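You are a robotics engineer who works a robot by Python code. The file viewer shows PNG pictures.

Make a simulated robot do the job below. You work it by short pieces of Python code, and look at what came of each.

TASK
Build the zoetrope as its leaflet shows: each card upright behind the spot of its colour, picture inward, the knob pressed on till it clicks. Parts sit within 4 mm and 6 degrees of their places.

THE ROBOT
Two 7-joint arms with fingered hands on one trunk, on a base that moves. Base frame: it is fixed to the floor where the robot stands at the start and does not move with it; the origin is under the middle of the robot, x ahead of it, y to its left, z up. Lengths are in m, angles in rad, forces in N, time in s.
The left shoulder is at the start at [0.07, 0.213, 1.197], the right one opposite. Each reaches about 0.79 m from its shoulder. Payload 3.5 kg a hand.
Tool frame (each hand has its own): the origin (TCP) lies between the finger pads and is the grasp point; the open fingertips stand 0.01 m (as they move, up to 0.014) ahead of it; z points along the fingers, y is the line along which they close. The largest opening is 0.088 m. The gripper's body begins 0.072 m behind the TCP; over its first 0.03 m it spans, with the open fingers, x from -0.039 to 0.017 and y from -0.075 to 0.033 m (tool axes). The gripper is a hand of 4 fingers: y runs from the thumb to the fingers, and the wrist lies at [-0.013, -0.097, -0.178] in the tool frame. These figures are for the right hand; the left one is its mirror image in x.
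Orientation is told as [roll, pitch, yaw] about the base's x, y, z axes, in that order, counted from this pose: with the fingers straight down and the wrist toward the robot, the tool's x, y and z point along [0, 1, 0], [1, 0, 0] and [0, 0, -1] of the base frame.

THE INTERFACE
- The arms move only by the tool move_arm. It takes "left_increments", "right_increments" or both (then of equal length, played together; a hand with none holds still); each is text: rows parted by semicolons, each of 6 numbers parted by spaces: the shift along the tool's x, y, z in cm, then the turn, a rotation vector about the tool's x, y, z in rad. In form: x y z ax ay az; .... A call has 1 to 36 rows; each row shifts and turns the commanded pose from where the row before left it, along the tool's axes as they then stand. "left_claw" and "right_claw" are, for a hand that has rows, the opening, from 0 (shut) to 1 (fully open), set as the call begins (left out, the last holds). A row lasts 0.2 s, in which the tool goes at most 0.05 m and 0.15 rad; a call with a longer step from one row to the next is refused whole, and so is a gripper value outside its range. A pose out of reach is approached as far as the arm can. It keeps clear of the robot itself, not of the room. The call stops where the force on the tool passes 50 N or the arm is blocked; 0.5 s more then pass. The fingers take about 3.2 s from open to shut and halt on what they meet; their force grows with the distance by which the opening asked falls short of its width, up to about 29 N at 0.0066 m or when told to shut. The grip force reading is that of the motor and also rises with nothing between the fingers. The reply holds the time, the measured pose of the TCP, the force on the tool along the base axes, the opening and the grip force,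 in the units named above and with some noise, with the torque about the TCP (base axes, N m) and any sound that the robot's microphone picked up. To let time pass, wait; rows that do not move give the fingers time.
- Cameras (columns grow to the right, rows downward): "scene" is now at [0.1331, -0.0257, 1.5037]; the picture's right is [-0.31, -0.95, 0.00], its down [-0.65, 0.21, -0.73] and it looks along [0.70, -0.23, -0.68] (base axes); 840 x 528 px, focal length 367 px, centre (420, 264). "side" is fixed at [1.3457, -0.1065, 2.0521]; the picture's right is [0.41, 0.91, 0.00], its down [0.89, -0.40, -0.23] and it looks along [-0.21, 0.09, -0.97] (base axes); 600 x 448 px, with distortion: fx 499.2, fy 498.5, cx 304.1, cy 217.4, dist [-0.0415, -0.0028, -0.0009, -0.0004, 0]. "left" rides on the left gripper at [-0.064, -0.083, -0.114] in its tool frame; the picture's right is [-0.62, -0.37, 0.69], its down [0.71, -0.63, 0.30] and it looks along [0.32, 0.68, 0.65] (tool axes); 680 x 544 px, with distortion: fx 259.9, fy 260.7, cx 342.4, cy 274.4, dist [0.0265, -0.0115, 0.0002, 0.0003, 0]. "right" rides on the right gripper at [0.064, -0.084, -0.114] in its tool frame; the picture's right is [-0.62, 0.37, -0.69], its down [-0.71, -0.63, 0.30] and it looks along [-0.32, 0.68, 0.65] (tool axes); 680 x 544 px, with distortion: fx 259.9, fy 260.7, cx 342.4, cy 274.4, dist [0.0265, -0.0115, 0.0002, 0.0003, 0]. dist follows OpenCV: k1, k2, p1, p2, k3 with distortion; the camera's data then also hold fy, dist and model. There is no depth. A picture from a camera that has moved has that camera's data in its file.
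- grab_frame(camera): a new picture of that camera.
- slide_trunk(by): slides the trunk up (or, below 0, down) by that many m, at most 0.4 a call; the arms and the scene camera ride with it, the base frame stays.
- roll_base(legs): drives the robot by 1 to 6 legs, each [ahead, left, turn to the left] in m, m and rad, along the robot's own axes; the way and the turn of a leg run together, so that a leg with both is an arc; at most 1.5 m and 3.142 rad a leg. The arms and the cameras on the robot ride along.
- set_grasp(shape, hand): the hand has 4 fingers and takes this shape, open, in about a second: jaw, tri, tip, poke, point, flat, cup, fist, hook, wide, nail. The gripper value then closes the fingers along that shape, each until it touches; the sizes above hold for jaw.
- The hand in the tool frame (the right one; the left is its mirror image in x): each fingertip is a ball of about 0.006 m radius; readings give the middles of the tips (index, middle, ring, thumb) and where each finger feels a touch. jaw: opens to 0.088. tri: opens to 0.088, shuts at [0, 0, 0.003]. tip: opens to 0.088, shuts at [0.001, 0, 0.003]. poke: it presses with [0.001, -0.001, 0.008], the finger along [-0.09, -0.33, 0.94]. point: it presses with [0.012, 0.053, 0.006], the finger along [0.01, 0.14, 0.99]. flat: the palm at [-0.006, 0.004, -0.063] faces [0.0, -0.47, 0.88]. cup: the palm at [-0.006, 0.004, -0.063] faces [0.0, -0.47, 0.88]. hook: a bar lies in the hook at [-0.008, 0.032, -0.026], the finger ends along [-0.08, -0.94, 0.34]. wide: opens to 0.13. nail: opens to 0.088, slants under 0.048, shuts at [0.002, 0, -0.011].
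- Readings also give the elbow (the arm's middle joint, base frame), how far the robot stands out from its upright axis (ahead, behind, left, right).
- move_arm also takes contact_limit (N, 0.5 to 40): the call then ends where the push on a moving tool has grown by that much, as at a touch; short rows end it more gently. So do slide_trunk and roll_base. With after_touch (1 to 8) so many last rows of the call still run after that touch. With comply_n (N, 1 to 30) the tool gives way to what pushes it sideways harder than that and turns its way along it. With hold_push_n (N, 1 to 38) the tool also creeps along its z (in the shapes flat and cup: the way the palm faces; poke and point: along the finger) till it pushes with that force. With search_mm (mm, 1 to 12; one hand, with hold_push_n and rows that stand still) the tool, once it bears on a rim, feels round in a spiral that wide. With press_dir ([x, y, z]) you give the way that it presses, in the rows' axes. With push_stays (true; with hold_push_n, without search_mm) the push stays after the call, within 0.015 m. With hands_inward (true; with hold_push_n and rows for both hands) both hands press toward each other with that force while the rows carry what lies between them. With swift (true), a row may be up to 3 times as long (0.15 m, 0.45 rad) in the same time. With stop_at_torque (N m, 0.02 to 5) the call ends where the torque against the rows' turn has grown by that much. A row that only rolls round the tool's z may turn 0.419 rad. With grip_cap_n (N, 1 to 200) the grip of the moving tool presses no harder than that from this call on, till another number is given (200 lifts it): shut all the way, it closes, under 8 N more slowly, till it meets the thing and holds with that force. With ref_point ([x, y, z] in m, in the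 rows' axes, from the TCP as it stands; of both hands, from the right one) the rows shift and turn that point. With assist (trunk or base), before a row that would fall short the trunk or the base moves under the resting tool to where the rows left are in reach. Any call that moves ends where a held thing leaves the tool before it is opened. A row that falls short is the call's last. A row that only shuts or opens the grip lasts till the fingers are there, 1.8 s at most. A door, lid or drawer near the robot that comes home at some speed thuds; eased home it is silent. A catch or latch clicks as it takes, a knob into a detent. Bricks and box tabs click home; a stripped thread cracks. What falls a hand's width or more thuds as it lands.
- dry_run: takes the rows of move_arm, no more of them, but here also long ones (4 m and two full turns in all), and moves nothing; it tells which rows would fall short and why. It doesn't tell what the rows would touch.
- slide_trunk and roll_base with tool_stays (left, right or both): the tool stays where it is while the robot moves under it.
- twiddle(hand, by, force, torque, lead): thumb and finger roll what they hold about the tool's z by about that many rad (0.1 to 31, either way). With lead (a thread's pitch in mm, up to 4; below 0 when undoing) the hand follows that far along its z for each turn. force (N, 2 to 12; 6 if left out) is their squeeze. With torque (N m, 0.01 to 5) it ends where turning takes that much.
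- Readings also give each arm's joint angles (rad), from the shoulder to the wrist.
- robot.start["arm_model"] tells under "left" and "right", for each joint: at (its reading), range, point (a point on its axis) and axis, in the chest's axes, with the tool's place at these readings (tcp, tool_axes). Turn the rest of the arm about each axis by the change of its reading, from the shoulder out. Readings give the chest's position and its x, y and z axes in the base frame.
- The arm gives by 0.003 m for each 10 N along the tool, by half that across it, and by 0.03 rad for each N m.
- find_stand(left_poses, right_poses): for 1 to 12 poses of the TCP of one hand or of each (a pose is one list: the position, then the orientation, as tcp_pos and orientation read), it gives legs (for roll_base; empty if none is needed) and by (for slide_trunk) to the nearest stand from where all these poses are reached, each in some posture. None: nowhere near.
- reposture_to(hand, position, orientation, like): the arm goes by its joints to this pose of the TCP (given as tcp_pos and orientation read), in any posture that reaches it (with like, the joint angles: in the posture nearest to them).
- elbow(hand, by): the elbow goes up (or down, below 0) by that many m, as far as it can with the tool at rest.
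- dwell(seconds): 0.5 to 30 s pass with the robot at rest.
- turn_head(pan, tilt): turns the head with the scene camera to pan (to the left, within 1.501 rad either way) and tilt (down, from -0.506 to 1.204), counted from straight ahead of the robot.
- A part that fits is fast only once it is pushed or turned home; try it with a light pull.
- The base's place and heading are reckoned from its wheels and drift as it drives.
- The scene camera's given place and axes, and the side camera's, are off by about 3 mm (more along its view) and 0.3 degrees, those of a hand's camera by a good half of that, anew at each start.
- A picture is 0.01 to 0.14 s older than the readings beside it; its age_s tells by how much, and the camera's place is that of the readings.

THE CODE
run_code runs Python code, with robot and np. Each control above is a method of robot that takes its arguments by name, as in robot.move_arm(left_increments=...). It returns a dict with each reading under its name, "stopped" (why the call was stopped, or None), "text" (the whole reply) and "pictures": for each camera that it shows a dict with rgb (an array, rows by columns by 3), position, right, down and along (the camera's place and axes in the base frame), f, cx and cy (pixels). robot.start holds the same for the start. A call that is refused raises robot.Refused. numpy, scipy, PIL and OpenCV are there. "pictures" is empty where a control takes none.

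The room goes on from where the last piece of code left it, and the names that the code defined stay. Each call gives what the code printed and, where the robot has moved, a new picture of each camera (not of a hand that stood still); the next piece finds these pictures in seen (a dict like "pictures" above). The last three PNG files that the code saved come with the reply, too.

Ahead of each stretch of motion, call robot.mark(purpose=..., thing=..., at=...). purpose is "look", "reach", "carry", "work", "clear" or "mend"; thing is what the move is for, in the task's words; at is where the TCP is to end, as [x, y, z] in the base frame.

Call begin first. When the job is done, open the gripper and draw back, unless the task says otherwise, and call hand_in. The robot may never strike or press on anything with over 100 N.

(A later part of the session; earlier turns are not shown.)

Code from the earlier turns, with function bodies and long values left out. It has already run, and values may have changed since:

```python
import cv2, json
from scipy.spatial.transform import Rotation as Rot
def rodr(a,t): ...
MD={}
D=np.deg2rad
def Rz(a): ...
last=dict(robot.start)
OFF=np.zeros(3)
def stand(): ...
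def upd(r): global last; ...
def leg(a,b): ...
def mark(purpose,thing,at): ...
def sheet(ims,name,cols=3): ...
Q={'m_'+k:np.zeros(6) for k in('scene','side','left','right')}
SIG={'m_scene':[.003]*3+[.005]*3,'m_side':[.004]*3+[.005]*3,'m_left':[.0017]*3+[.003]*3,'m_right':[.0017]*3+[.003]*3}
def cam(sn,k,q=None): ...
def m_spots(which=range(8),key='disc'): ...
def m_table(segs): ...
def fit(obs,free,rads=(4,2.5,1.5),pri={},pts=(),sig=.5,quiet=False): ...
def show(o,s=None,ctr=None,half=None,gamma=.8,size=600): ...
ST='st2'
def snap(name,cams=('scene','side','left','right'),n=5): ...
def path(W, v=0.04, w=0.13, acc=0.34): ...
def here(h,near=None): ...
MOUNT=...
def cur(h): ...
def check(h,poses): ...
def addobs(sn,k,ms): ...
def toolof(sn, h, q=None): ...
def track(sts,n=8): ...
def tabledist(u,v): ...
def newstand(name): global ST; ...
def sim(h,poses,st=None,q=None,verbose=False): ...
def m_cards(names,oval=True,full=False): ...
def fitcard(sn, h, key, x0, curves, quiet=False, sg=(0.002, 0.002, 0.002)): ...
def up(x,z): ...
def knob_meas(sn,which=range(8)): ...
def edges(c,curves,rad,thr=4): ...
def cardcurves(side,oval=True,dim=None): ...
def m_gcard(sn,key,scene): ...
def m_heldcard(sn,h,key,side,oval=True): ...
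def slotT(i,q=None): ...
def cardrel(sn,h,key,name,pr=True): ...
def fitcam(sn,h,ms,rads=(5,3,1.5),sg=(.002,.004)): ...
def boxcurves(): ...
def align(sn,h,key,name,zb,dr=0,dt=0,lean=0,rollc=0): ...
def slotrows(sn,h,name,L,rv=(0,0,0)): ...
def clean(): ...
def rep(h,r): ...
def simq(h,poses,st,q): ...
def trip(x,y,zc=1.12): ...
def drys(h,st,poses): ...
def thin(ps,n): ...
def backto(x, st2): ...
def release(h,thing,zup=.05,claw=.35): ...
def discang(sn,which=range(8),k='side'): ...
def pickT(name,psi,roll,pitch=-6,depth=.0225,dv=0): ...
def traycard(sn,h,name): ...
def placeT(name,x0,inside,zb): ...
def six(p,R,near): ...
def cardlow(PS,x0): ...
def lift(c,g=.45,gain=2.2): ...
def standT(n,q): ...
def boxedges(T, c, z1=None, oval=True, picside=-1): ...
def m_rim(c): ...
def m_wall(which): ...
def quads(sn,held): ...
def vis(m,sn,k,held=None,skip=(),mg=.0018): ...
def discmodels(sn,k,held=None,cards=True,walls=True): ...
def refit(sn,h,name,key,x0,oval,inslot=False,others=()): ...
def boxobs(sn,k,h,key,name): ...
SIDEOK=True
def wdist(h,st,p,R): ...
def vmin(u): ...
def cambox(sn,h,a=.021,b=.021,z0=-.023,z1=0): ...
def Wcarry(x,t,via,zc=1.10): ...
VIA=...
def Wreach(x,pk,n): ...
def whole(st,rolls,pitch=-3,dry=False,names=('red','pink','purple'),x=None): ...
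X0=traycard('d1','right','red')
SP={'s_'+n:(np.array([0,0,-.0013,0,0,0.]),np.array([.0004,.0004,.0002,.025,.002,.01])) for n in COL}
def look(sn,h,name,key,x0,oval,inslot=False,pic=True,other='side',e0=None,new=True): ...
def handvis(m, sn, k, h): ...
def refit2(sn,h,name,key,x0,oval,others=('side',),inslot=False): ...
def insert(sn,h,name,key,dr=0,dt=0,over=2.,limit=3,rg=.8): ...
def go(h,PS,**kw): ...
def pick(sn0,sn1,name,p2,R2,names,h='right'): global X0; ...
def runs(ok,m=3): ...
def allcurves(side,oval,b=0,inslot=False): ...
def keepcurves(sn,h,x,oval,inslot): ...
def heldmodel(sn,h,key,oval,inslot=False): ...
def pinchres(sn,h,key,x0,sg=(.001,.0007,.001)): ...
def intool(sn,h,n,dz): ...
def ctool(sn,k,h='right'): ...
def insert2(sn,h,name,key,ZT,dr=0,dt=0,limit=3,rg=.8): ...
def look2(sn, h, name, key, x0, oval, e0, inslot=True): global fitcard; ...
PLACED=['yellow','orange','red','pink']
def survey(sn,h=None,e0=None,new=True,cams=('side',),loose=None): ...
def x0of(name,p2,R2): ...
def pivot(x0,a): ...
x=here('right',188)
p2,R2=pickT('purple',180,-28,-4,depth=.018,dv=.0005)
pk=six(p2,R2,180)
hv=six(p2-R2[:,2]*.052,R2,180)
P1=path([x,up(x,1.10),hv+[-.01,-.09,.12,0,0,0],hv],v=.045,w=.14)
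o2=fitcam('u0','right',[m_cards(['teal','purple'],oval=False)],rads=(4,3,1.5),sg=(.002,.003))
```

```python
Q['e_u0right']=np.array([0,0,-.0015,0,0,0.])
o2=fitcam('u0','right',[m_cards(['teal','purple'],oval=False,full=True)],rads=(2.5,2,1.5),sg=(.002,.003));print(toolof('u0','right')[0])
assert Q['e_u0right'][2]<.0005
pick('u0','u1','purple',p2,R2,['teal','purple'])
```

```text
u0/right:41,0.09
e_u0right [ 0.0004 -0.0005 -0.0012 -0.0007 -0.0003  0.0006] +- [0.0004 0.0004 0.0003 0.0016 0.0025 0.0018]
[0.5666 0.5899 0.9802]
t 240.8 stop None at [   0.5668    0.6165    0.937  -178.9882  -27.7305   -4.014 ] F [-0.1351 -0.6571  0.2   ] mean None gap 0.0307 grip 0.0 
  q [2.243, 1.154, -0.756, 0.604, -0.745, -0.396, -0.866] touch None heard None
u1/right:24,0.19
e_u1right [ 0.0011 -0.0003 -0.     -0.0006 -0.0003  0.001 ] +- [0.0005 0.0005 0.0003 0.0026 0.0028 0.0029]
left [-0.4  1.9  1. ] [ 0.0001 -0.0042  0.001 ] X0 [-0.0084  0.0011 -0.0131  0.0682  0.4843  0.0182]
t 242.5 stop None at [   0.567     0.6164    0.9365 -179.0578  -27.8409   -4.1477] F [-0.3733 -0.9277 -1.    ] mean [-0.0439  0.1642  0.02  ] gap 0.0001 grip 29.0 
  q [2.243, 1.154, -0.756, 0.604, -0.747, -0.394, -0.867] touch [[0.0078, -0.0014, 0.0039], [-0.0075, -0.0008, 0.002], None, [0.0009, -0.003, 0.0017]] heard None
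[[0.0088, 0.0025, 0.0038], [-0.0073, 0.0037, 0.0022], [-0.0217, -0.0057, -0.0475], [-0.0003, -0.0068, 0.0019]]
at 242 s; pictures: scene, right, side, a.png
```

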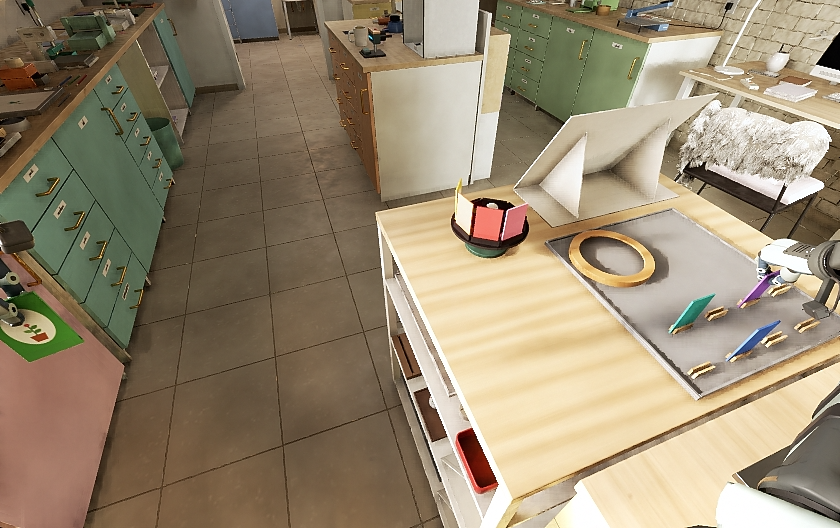

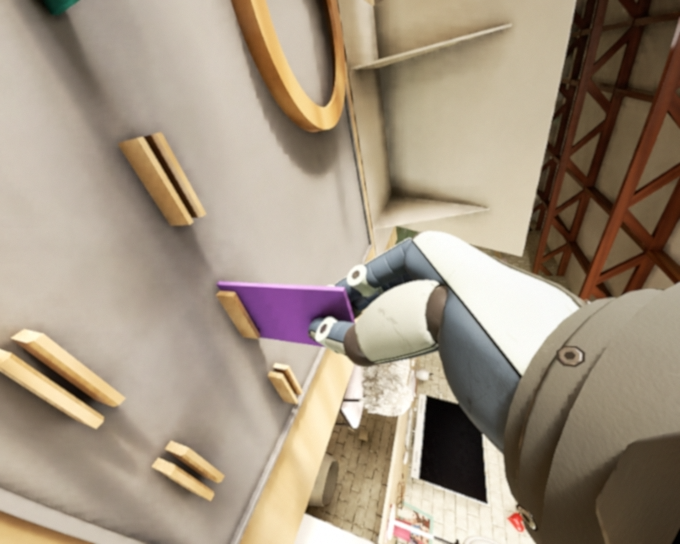

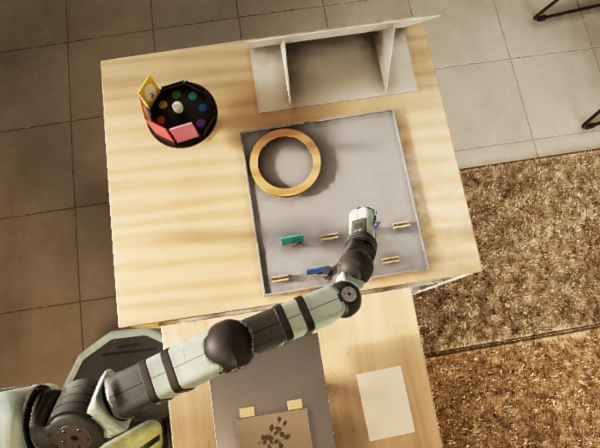

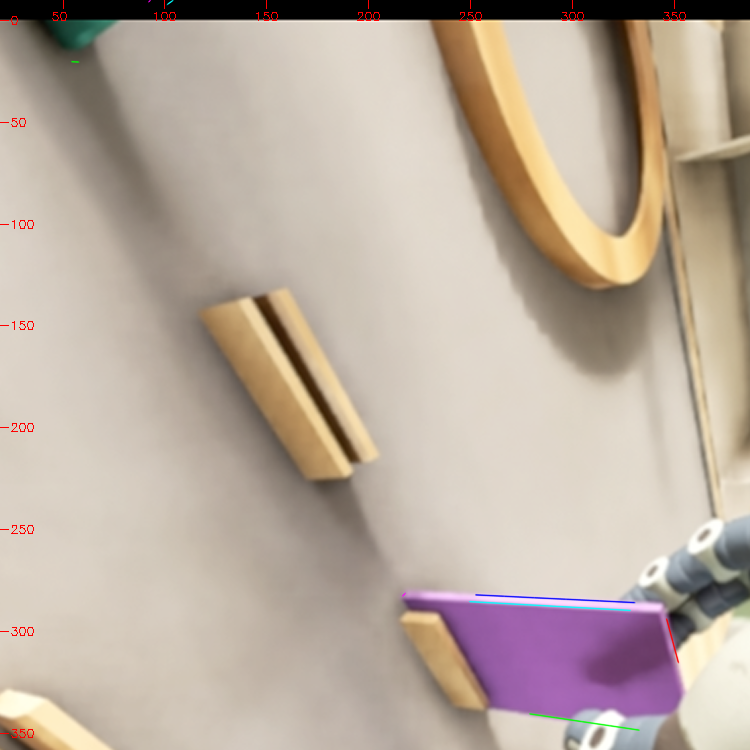

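```python
X0[1]-=.0015;XP=pivot(X0,.07);q0=np.array(last['right_joint angles']);xl=here('right',180)
tP=six(*placeT('purple',XP,False,0),200)
def evalst(st,rb=0,dry=False,verbose=False):
    s0=stand();hvb=backto(up(tP,1.07),st)
    a=path([xl,xl+np.array(VIA['purple'][0]),xl+np.array(VIA['purple'][1]),up(hvb,max(hvb[2],1.07))],.045,.14);q,e,qs=simq('right',a,s0,q0.copy());s=f'e {e:.3f}'
    x=up(tP,max(1.07,1.07+st[3]-s0[3]));allp=[]
    for n,y in(('pl',tP),('blue',six(*pickT('blue',0,rb,-5,depth=.02),0)),('pl',six(*placeT('blue',np.array([0,0,-.018,.14,D(-rb),0]),True,0),100)),('teal',six(*pickT('teal',0,0,-5,depth=.02),0)),('pl',six(*placeT('teal',np.array([0,0,-.018,.14,0,0]),True,0),140))):
        ps=trip(x,y,1.11) if y is not tP else path([x,y]);q,e,qs=simq('right',ps,st,q.copy());x=y;mg=np.minimum(q-MD['right']['rng'][:,0],MD['right']['rng'][:,1]-q);s+=f' | {n} {e:.3f} J{mg.argmin()+1} {mg.min():.2f}';allp+=thin(ps,7)
        if verbose: print(np.round(q,2))
    print(np.round(st,3),rb,s)
    if dry: print('    ',drys('right',st,allp))
for u in(.55,.62,.69,.76):
  for hd in(158,165,172):
    for z in(1.12,1.2):
      evalst((u,vmin(u)-.004,hd,z))
```

```text
[  0.55   -0.301 158.      1.12 ] 0 e 0.000 | pl 0.000 J5 0.10 | blue 0.000 J4 0.91 | pl 0.000 J2 0.10 | teal 0.000 J1 0.87 | pl 0.000 J2 0.32
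[  0.55   -0.301 158.      1.2  ] 0 e 0.000 | pl 0.000 J5 0.15 | blue 0.000 J4 0.83 | pl 0.000 J2 0.16 | teal 0.000 J2 1.03 | pl 0.000 J2 0.38
[  0.55   -0.301 165.      1.12 ] 0 e 0.000 | pl 0.000 J5 0.09 | blue 0.000 J1 0.82 | pl 0.000 J2 0.17 | teal 0.000 J1 0.79 | pl 0.000 J2 0.40
[  0.55   -0.301 165.      1.2  ] 0 e 0.000 | pl 0.000 J5 0.16 | blue 0.000 J4 0.84 | pl 0.000 J2 0.25 | teal 0.000 J1 0.98 | pl 0.000 J2 0.49
[  0.55   -0.301 172.      1.12 ] 0 e 0.000 | pl 0.000 J5 0.10 | blue 0.000 J1 0.68 | pl 0.000 J2 0.24 | teal 0.000 J1 0.72 | pl 0.000 J2 0.47
[  0.55   -0.301 172.      1.2  ] 0 e 0.000 | pl 0.000 J5 0.19 | blue 0.000 J4 0.80 | pl 0.000 J2 0.39 | teal 0.000 J1 0.87 | pl 0.000 J4 0.57
[  0.62   -0.301 158.      1.12 ] 0 e 0.000 | pl 0.000 J5 0.08 | blue 0.000 J6 0.80 | pl 0.000 J2 0.13 | teal 0.000 J6 0.81 | pl 0.000 J2 0.31
[  0.62   -0.301 158.      1.2  ] 0 e 0.000 | pl 0.000 J5 0.13 | blue 0.000 J4 0.73 | pl 0.000 J2 0.17 | teal 0.000 J6 0.89 | pl 0.000 J2 0.34
[  0.62   -0.301 165.      1.12 ] 0 e 0.000 | pl 0.000 J5 0.10 | blue 0.000 J6 0.86 | pl 0.000 J2 0.20 | teal 0.000 J6 0.88 | pl 0.000 J2 0.39
[  0.62   -0.301 165.      1.2  ] 0 e 0.000 | pl 0.000 J5 0.15 | blue 0.000 J4 0.79 | pl 0.000 J2 0.26 | teal 0.000 J6 0.96 | pl 0.000 J2 0.45
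[  0.62   -0.301 172.      1.12 ] 0 e 0.000 | pl 0.000 J5 0.10 | blue 0.000 J1 0.81 | pl 0.000 J2 0.28 | teal 0.000 J1 0.80 | pl 0.000 J2 0.48
[  0.62   -0.301 172.      1.2  ] 0 e 0.000 | pl 0.000 J5 0.17 | blue 0.000 J4 0.79 | pl 0.000 J2 0.37 | teal 0.000 J1 0.99 | pl 0.000 J2 0.56
[  0.69   -0.301 158.      1.12 ] 0 e 0.000 | pl 0.000 J5 0.09 | blue 0.000 J6 0.61 | pl 0.000 J2 0.18 | teal 0.000 J6 0.59 | pl 0.000 J2 0.33
[  0.69   -0.301 158.      1.2  ] 0 e 0.000 | pl 0.000 J5 0.14 | blue 0.000 J4 0.48 | pl 0.000 J2 0.21 | teal 0.000 J6 0.65 | pl 0.000 J2 0.36
[  0.69   -0.301 165.      1.12 ] 0 e 0.000 | pl 0.000 J5 0.08 | blue 0.000 J6 0.70 | pl 0.000 J2 0.25 | teal 0.000 J6 0.69 | pl 0.000 J2 0.40
[  0.69   -0.301 165.      1.2  ] 0 e 0.000 | pl 0.000 J5 0.12 | blue 0.000 J4 0.62 | pl 0.000 J2 0.29 | teal 0.000 J6 0.76 | pl 0.000 J2 0.44
[  0.69   -0.301 172.      1.12 ] 0 e 0.000 | pl 0.000 J5 0.10 | blue 0.000 J6 0.75 | pl 0.000 J2 0.34 | teal 0.000 J6 0.76 | pl 0.000 J2 0.50
[  0.69   -0.301 172.      1.2  ] 0 e 0.000 | pl 0.000 J5 0.13 | blue 0.000 J4 0.68 | pl 0.000 J2 0.39 | teal 0.000 J6 0.84 | pl 0.000 J2 0.54
[  0.76   -0.297 158.      1.12 ] 0 e 0.000 | pl 0.000 J4 0.38 | blue 0.001 J4 0.16 | pl 0.001 J4 0.16 | teal 0.001 J4 0.22 | pl 0.000 J2 0.44
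[  0.76   -0.297 158.      1.2  ] 0 e 0.000 | pl 0.000 J4 0.36 | blue 0.006 J4 0.16 | pl 0.004 J4 0.16 | teal 0.004 J4 0.16 | pl 0.003 J3 0.05
[  0.76   -0.297 165.      1.12 ] 0 e 0.000 | pl 0.000 J5 0.31 | blue 0.000 J4 0.45 | pl 0.000 J2 0.35 | teal 0.000 J6 0.42 | pl 0.000 J2 0.49
[  0.76   -0.297 165.      1.2  ] 0 e 0.000 | pl 0.000 J5 0.34 | blue 0.000 J4 0.22 | pl 0.000 J2 0.40 | teal 0.000 J4 0.31 | pl 0.000 J2 0.56
[  0.76   -0.297 172.      1.12 ] 0 e 0.000 | pl 0.000 J5 0.17 | blue 0.000 J6 0.57 | pl 0.000 J2 0.42 | teal 0.000 J6 0.54 | pl 0.000 J2 0.56
[  0.76   -0.297 172.      1.2  ] 0 e 0.000 | pl 0.000 J5 0.21 | blue 0.000 J4 0.43 | pl 0.000 J2 0.46 | teal 0.000 J4 0.57 | pl 0.000 J2 0.61
at 242 s; pictures: none, as the robot has not moved
```

```python
Q['ring']=np.array([.366,.448,.885]);Q['ringd']=np.array([.0875,.065,.01])
def m_ring(c,key='ring',T=None):
    p=Q[key][:3] if T is None else T(Q)[0];a0=np.arctan2(*(c['position']-p)[1::-1]);dist=np.hypot(*(c['position']-p)[:2]);t=np.arccos(min(1,Q['ringd'][0]/dist));ti=np.arccos(min(1,Q['ringd'][1]/dist))
    def f(q,c):
        ro,ri,th=q['ringd'];o=[];p,R=(q[key][:3],np.eye(3)) if T is None else T(q)
        for a,r,z in((np.linspace(a0+t+.1,a0+2*np.pi-t-.1,50),ro,0),(np.linspace(a0-t+.1,a0+t-.1,30),ro,-th),(np.linspace(a0-ti+.3,a0+ti-.3,25),ri,0),(np.linspace(a0+np.pi-1.1,a0+np.pi+1.1,25),ri,-th)):
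            if a[-1]>a[0]+.2: o.append(np.c_[r*np.cos(a),r*np.sin(a),0*a+z]@R.T+p)
        return o
    return f
L=[('u0','side'),('u0','scene'),('o0','scene'),('d0','right'),('u0','right'),('u1','right'),('d3','right'),('y10','right'),('p3','right')]
for it in(0,1):
    ob=[(sn,k,[m_ring(cam(sn,k))]) for sn,k in L]
    fit(ob[:3] if it==0 else ob[:5],['ring','ringd'],rads=(5,3,2,1.5))
sheet([show(o,size=560,gamma=.7) for o in ob],'a.png',3)
```

```text
u0/side:130,0.13 u0/scene:129,0.15 o0/scene:130,0.22
ring [0.3676 0.4477 0.8794] +- [0.0002 0.0002 0.0003]
ringd [0.0881 0.0687 0.004 ] +- [0.0002 0.0002 0.0004]
u0/side:130,0.17 u0/scene:130,0.26 o0/scene:129,0.25 d0/right:126,0.17 u0/right:92,0.27
ring [0.368  0.448  0.8785] +- [0.0001 0.0001 0.0002]
ringd [0.0885 0.0684 0.0001] +- [0.0001 0.0002 0.0002]
at 242 s; pictures: a.png
```

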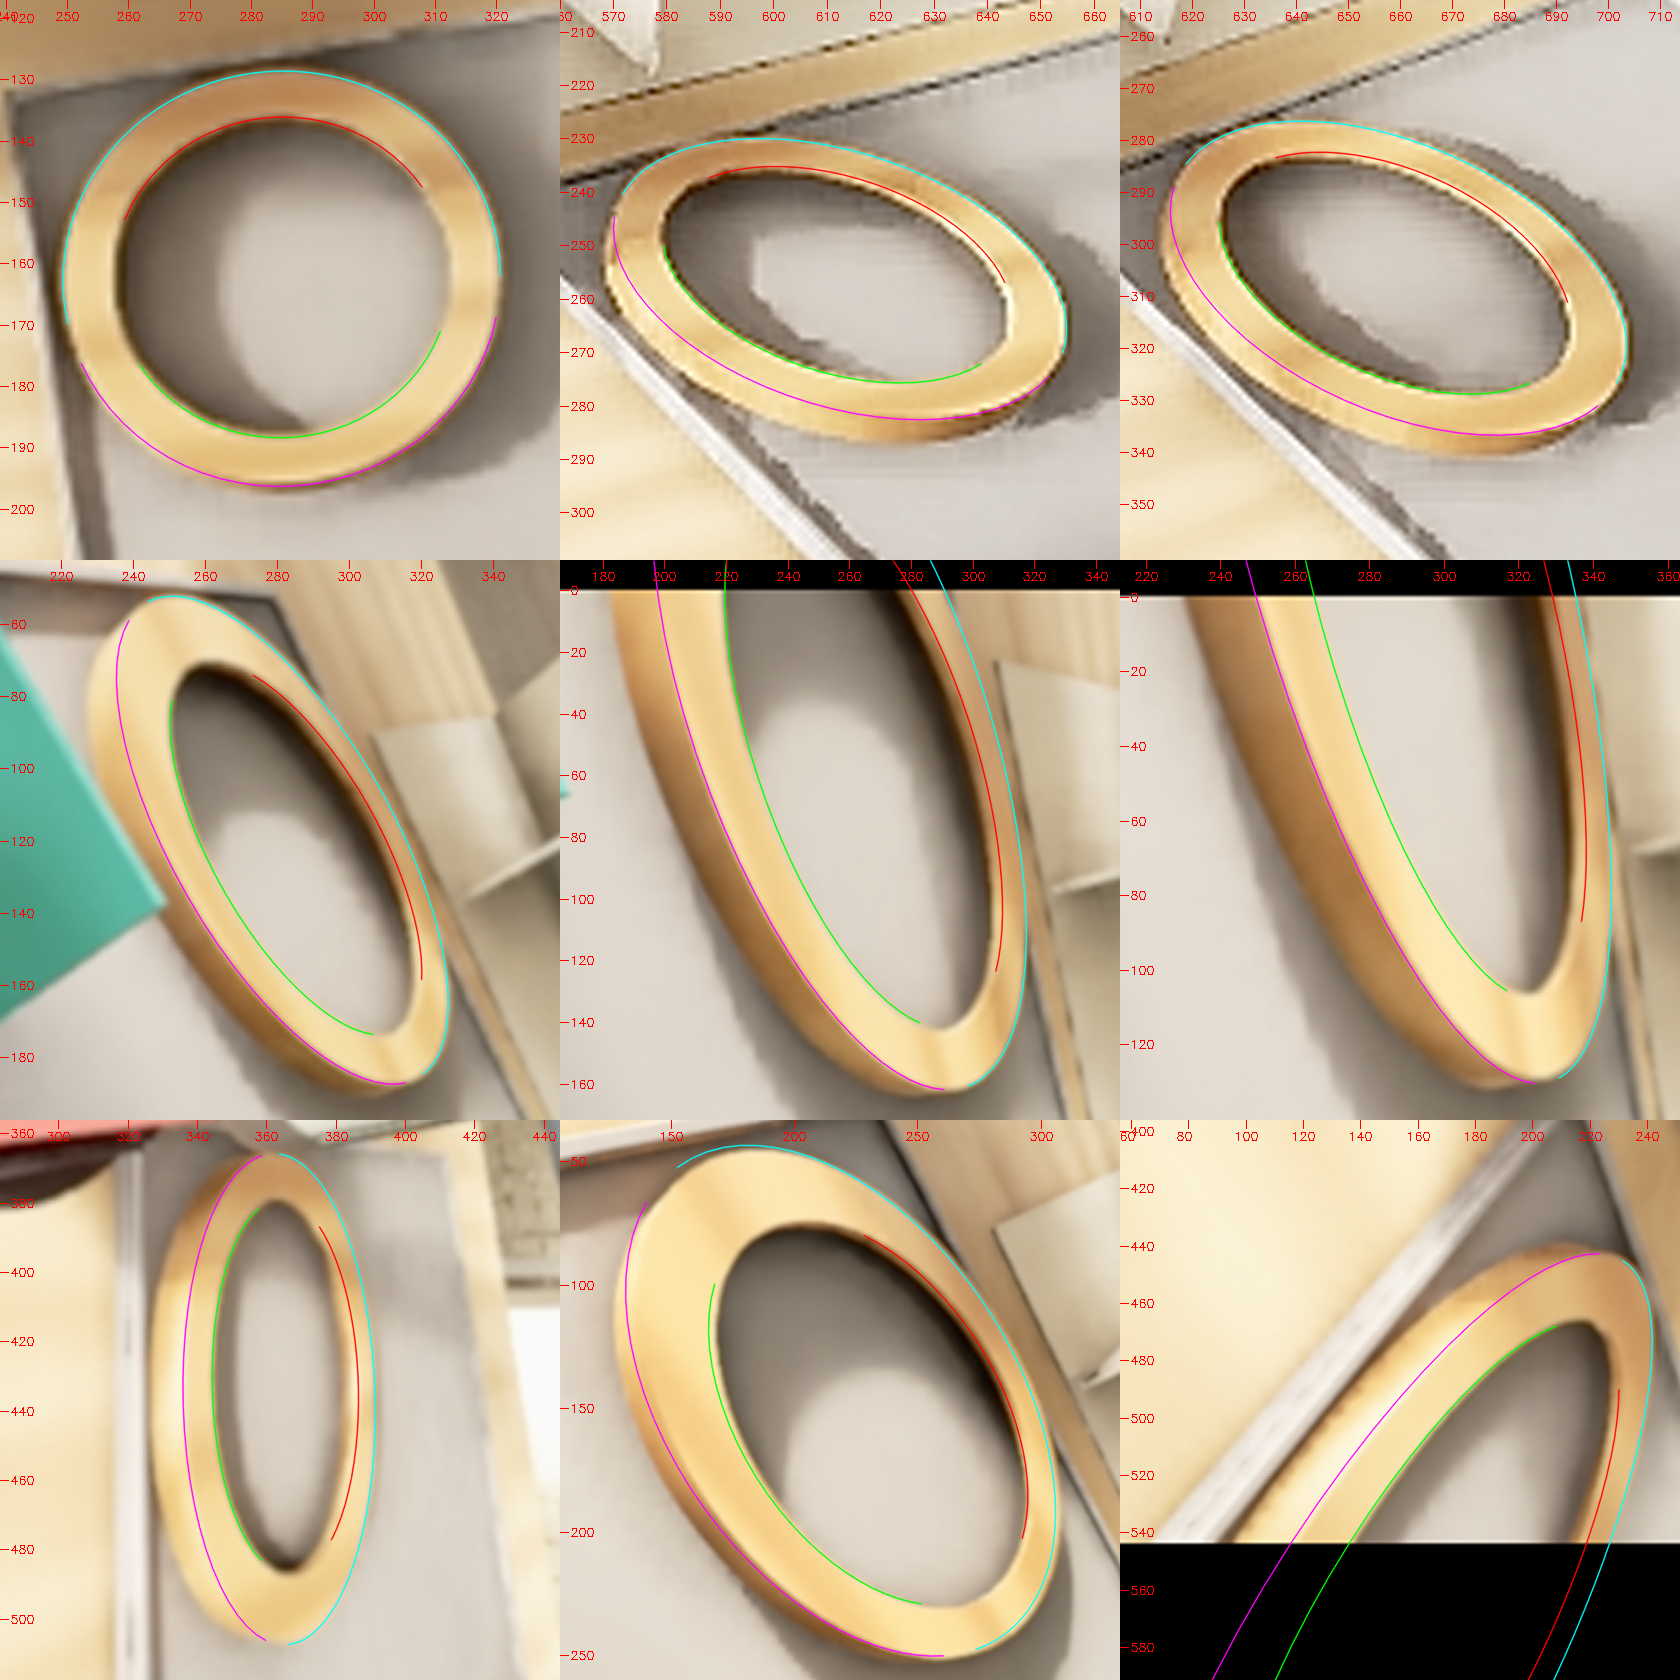

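```python
Q['ring']=np.array([.368,.448,.8785]);Q['ringd']=np.array([.0885,.0684,.014,.004])
for st in((.66,-.303,168,1.12),(.69,-.303,170,1.12),(.71,-.303,168,1.12)): evalst(st,dry=True)
S10=(.70,-.303,168,stand()[3]);SM1=(.874,-.26,175,1.12);SM2=(.79,-.294,171.5,1.12)
hvb=backto(up(tP,1.10),S10);print(hvb)
PS=[(cur('right')[0]+[0,0,dz],cur('right')[1]) for dz in(.006,.02)]+path([up(xl,xl[2]+.02),xl+[0,-.012,.05,0,-2,0],xl+[-.01,-.07,.135,2,-2,0],hvb],v=.045,w=.14,acc=.3)
check('right',PS);cardlow(PS,XP)
st=stand();rl=Rz(-D(st[2]))@(hvb[:3]-[st[0],st[1],0])
for u,v,a in track([stand(),SM1,SM2,S10],4): print(f'{u:.3f} {v:.3f} {a:.0f} gap {tabledist(u,v)-.27:.3f}',np.round(Rz(D(a))@rl+[u,v,0],3))
```

```text
[  0.66   -0.303 168.      1.12 ] 0 e 0.000 | pl 0.000 J5 0.09 | blue 0.000 J6 0.79 | pl 0.000 J2 0.27 | teal 0.000 J6 0.80 | pl 0.000 J2 0.44
     every row is in reach
[  0.69   -0.303 170.      1.12 ] 0 e 0.000 | pl 0.000 J5 0.08 | blue 0.000 J6 0.73 | pl 0.000 J2 0.31 | teal 0.000 J6 0.73 | pl 0.000 J2 0.47
     every row is in reach
[  0.71   -0.303 168.      1.12 ] 0 e 0.000 | pl 0.000 J5 0.09 | blue 0.000 J6 0.66 | pl 0.000 J2 0.31 | teal 0.000 J6 0.65 | pl 0.000 J2 0.47
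     every row is in reach
[  0.4045   0.2961   1.1    245.0975 -27.7622  -7.9767]
rows 15 err 0.0002 margin 0.05 wd 0.524 leaflet [0.574 0.413 0.359 0.249 0.249] q [ 2.34  0.79 -0.38  0.66 -1.41 -0.86 -0.86] elbow [0.719 0.243 1.24 ]
every row is in reach
[0.567 0.616 0.942] [-179.  -28.   -4.] [0.573 0.644 0.87 ] [0.572 0.592 0.87 ]
[0.567 0.616 0.956] [-179.  -28.   -4.] [0.573 0.644 0.884] [0.572 0.592 0.884]
[0.567 0.611 0.968] [-179.  -29.   -4.] [0.573 0.639 0.896] [0.572 0.588 0.895]
[0.566 0.599 0.991] [-179.  -29.   -4.] [0.571 0.629 0.919] [0.571 0.577 0.918]
[0.563 0.579 1.023] [-178.  -30.   -4.] [0.568 0.609 0.952] [0.568 0.557 0.95 ]
[0.551 0.548 1.049] [-174.  -30.   -4.] [0.554 0.578 0.977] [0.558 0.527 0.975]
[0.532 0.513 1.062] [-167.  -29.   -5.] [0.531 0.542 0.99 ] [0.541 0.492 0.989]
[0.513 0.479 1.071] [-159.  -29.   -5.] [0.507 0.507 0.999] [0.525 0.459 0.998]
[0.494 0.446 1.078] [-151.  -29.   -6.] [0.484 0.473 1.006] [0.508 0.427 1.005]
[0.476 0.414 1.084] [-144.  -29.   -6.] [0.462 0.439 1.012] [0.491 0.397 1.011]
[0.457 0.383 1.089] [-136.  -28.   -7.] [0.44  0.405 1.016] [0.475 0.367 1.016]
[0.438 0.351 1.093] [-129.  -28.   -7.] [0.418 0.371 1.021] [0.458 0.338 1.02 ]
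[0.421 0.324 1.097] [-122.  -28.   -8.] [0.399 0.34  1.024] [0.443 0.312 1.024]
[0.41  0.305 1.099] [-117.  -28.   -8.] [0.387 0.319 1.026] [0.432 0.295 1.026]
[0.405 0.296 1.1  ] [-115.  -28.   -8.] [0.38  0.309 1.027] [0.427 0.287 1.027]
0.920 -0.210 177 gap 0.028 [0.397 0.287 1.1  ]
0.905 -0.227 177 gap 0.030 [0.389 0.277 1.1  ]
0.890 -0.244 176 gap 0.033 [0.381 0.268 1.1  ]
0.874 -0.260 175 gap 0.038 [0.372 0.259 1.1  ]
0.853 -0.269 174 gap 0.035 [0.36  0.257 1.1  ]
0.832 -0.278 173 gap 0.034 [0.347 0.256 1.1  ]
0.811 -0.286 172 gap 0.034 [0.334 0.255 1.1  ]
0.790 -0.294 172 gap 0.035 [0.321 0.254 1.1  ]
0.768 -0.297 171 gap 0.032 [0.307 0.259 1.1  ]
0.745 -0.299 170 gap 0.031 [0.293 0.263 1.1  ]
0.723 -0.301 169 gap 0.032 [0.279 0.268 1.1  ]
0.700 -0.303 168 gap 0.033 [0.265 0.273 1.1  ]
at 242 s; pictures: scene, side
```

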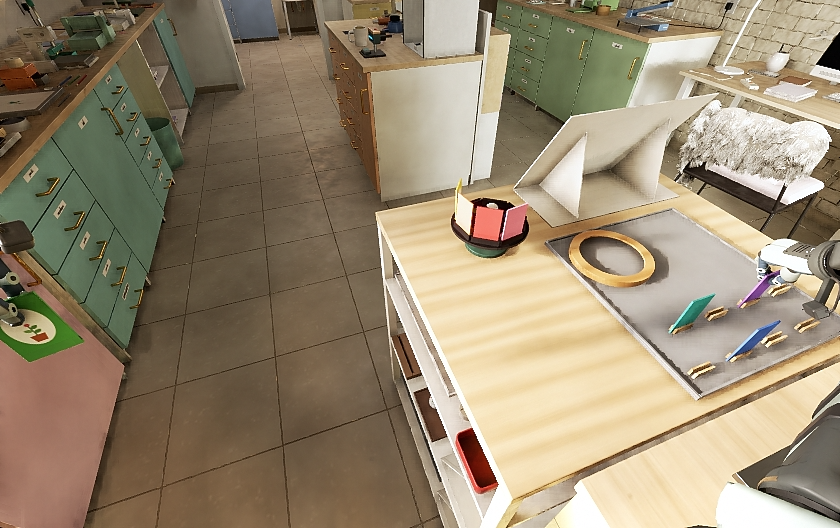

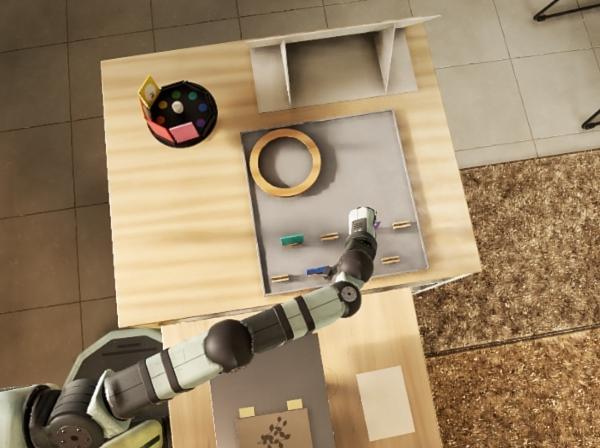

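```python
S10=(.745,-.301,167,stand()[3]);evalst(S10,dry=True)
SM1=(.862,-.27,173.5,1.12)
hvb=backto(up(tP,1.11),S10);print(hvb)
PS=[(cur('right')[0]+[0,0,dz],cur('right')[1]) for dz in(.006,.02)]+path([up(xl,xl[2]+.02),xl+[0,-.012,.05,0,-2,0],xl+[-.01,-.07,.135,2,-2,0],hvb],v=.045,w=.14,acc=.3)
check('right',PS)
st=stand();rl=Rz(-D(st[2]))@(hvb[:3]-[st[0],st[1],0]);g=[]
for u,v,a in track([stand(),SM1,S10],5): g.append(tabledist(u,v)-.27);print(f'{u:.3f} {v:.3f} {a:.0f} gap {g[-1]:.3f}',np.round(Rz(D(a))@rl+[u,v,0],3))
assert min(g)>.026
mark('carry','purple card',tP[:3]);r=go('right',PS)
r=upd(robot.roll_base(legs=[leg(stand(),SM1),leg(SM1,S10)]));rep('right',r);print(stand())
newstand('st10');snap('u2')
```

```text
[  0.745  -0.301 167.      1.121] 0 e 0.000 | pl 0.000 J5 0.19 | blue 0.000 J4 0.52 | pl 0.000 J2 0.35 | teal 0.000 J6 0.51 | pl 0.000 J2 0.50
     every row is in reach
[  0.3523   0.2759   1.11   246.0975 -27.7622  -7.9767]
rows 15 err 0.0002 margin 0.17 wd 0.553 leaflet [0.547 0.361 0.315 0.213 0.213] q [ 2.17  0.8   0.14  0.53 -1.03 -1.18 -1.05] elbow [0.693 0.235 1.215]
every row is in reach
0.921 -0.209 177 gap 0.027 [0.346 0.27  1.11 ]
0.907 -0.224 176 gap 0.029 [0.34  0.264 1.11 ]
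0.892 -0.240 175 gap 0.032 [0.334 0.258 1.11 ]
0.877 -0.255 174 gap 0.035 [0.327 0.252 1.11 ]
0.862 -0.270 174 gap 0.040 [0.32  0.246 1.11 ]
0.839 -0.277 172 gap 0.036 [0.309 0.251 1.11 ]
0.816 -0.284 171 gap 0.033 [0.298 0.256 1.11 ]
0.792 -0.290 170 gap 0.032 [0.287 0.261 1.11 ]
0.769 -0.296 168 gap 0.032 [0.276 0.267 1.11 ]
0.745 -0.301 167 gap 0.033 [0.265 0.273 1.11 ]
t 246.5 stop None at [   0.3532    0.2738    1.1083 -114.1381  -27.9048   -7.9153] F [-0.2898 -0.0774  0.5   ] mean None gap 0.0001 grip 29.2 
  q [2.222, 0.791, 0.042, 0.586, -1.075, -1.11, -1.025] touch [[0.008, -0.0014, 0.0029], [-0.007, -0.0002, 0.0025], None, [0.0006, -0.0031, 0.0014]] heard None
t 249.1 stop None at [   0.267     0.2757    1.1078 -125.1422  -27.8094   -7.5838] F [-0.3283 -0.7087 -0.3   ] mean None gap 0.0001 grip 28.9 
  q [2.218, 0.792, 0.056, 0.583, -1.063, -1.122, -1.031] touch [[0.0083, -0.002, 0.0035], [-0.0077, -0.0001, 0.0026], None, [0.0011, -0.0031, 0.0014]] heard None
(np.float64(0.7467411016422004), np.float64(-0.3024660023335998), np.float64(167.06829857974012), 1.12)
at 249 s; pictures: scene, right, left, side
```

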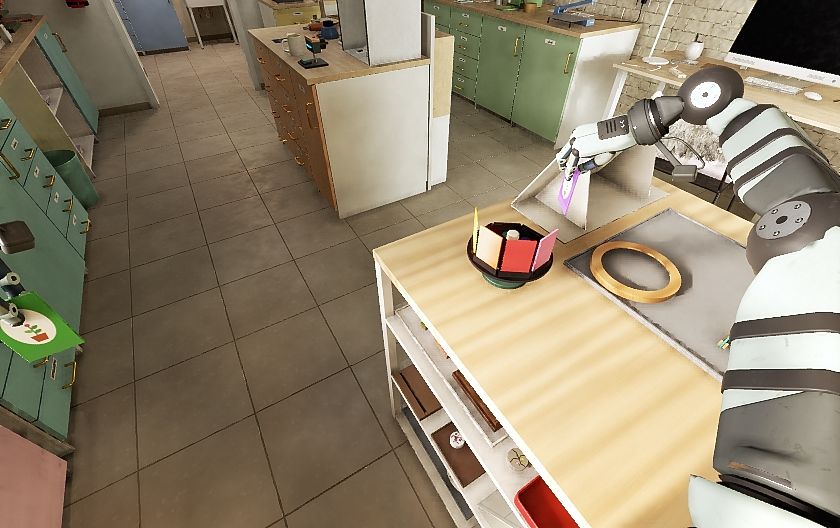

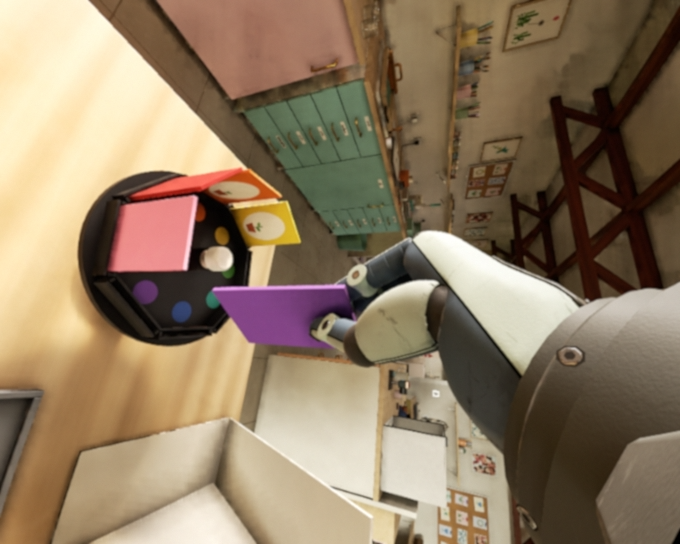

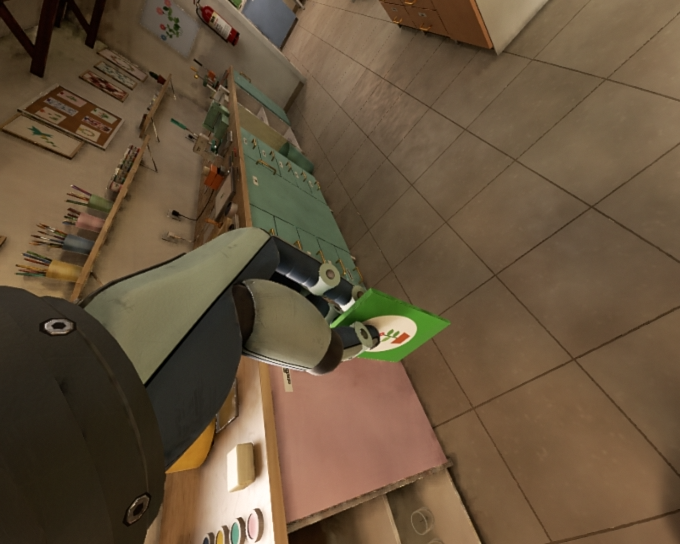

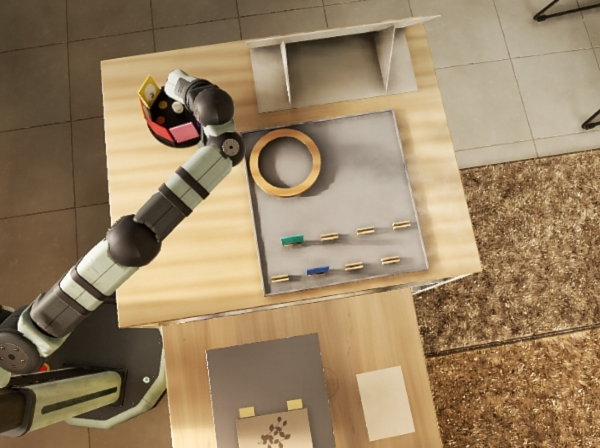

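```python
SIDEOK=True;survey('u0',new=False,cams=('side','scene'));SIDEOK=False
o1=addobs('u2','scene',[m_table([('r',.02,.8),('f',.02,.22)])]+discmodels('u2','scene',cards=False))
fit([o1],[ST,'e_u2scene'],rads=(8,5,2.5,1.5))
OFF[:]=Q[ST];print(stand())
oc,o=look('u2','right','purple','x_u',X0,False,new=False,other='scene')
oo=refit2('u2','right','purple','x_u',X0,False,others=('scene',))
og=fitcard('u2','left','x_g',np.array([-.003,-.003,-.018,0,0,.2]),cardcurves(-1));print(last['left_fingertips'],last['left_touch'])
sheet([show(og),show(o1)],'b.png')
```

```text
disc [ 0.2216  0.2136  0.9227 -2.9739] -2.9720198780083127
e_u0scene [-0.0007  0.0012 -0.0007 -0.0001 -0.0007 -0.0005]
s_yellow [ 0.0002 -0.0006 -0.0013  0.0015  0.0005 -0.0093]
s_orange [ 0.0003 -0.0004 -0.0014 -0.0247  0.0006  0.0051]
s_red [ 0.0001 -0.0001 -0.0012 -0.0152  0.0001  0.0105]
s_pink [-0.0001 -0.0003 -0.0008 -0.025  -0.0031  0.009 ]
u2/scene:87,0.09
st10 [-0.0019 -0.0137 -0.0056] +- [0.0018 0.0018 0.0048]
e_u2scene [ 0.      0.     -0.0001 -0.0002 -0.0002 -0.    ] +- [0.0009 0.0009 0.0007 0.0011 0.001  0.0012]
(np.float64(0.7499737388457567), np.float64(-0.2967147697339912), np.float64(167.5586372566512), 1.12)
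cam [ 0.0003 -0.0025 -0.0012 -0.0001  0.0013 -0.0072] {'yellow': np.float64(0.051), 'orange': np.float64(0.003), 'red': np.float64(-0.004), 'pink': np.float64(-0.018)}
x_u [-0.0073  0.0009 -0.0159  0.1285  0.4605 -0.0199] bloom [0.0001] pinch [-1.7802 -0.9974  2.2263]
radial,tang,z(mm): cornerA [  0.33  27.17 113.99] cornerB [  3.26 -24.33 112.62] mid [  1.8    1.42 113.31] top [  1.01  -0.96 201.37]
u2/right:86,0.09 u2/scene:40,0.15
x_u [-0.0071  0.0005 -0.0165  0.1274  0.4593 -0.0208] +- [0.0001 0.0002 0.0002 0.0028 0.0028 0.003 ]
x_b [0.] +- [0.0001]
pinch [-2.2505 -0.331   2.5943]
radial,tang,z(mm): cornerA [  0.73  26.79 114.38] cornerB [  3.71 -24.7  112.95] mid [  2.22   1.05 113.67] top [  1.53  -1.44 201.73]
u2/left:71,0.29
x_g [-0.0034 -0.005  -0.0194 -0.0978  0.05    0.1877] +- [0.0006 0.0009 0.0013 0.0044 0.004  0.0091]
[[-0.0094, -0.0014, 0.0018], [0.0109, 0.0009, 0.0012], [0.0207, -0.0044, -0.0551], [0.0008, -0.0098, 0.0022]] [[-0.0088, -0.0046, 0.002], [0.0106, -0.002, 0.0013], None, [-0.0004, -0.0062, 0.0026]]
at 249 s; pictures: a.png, b.png
```

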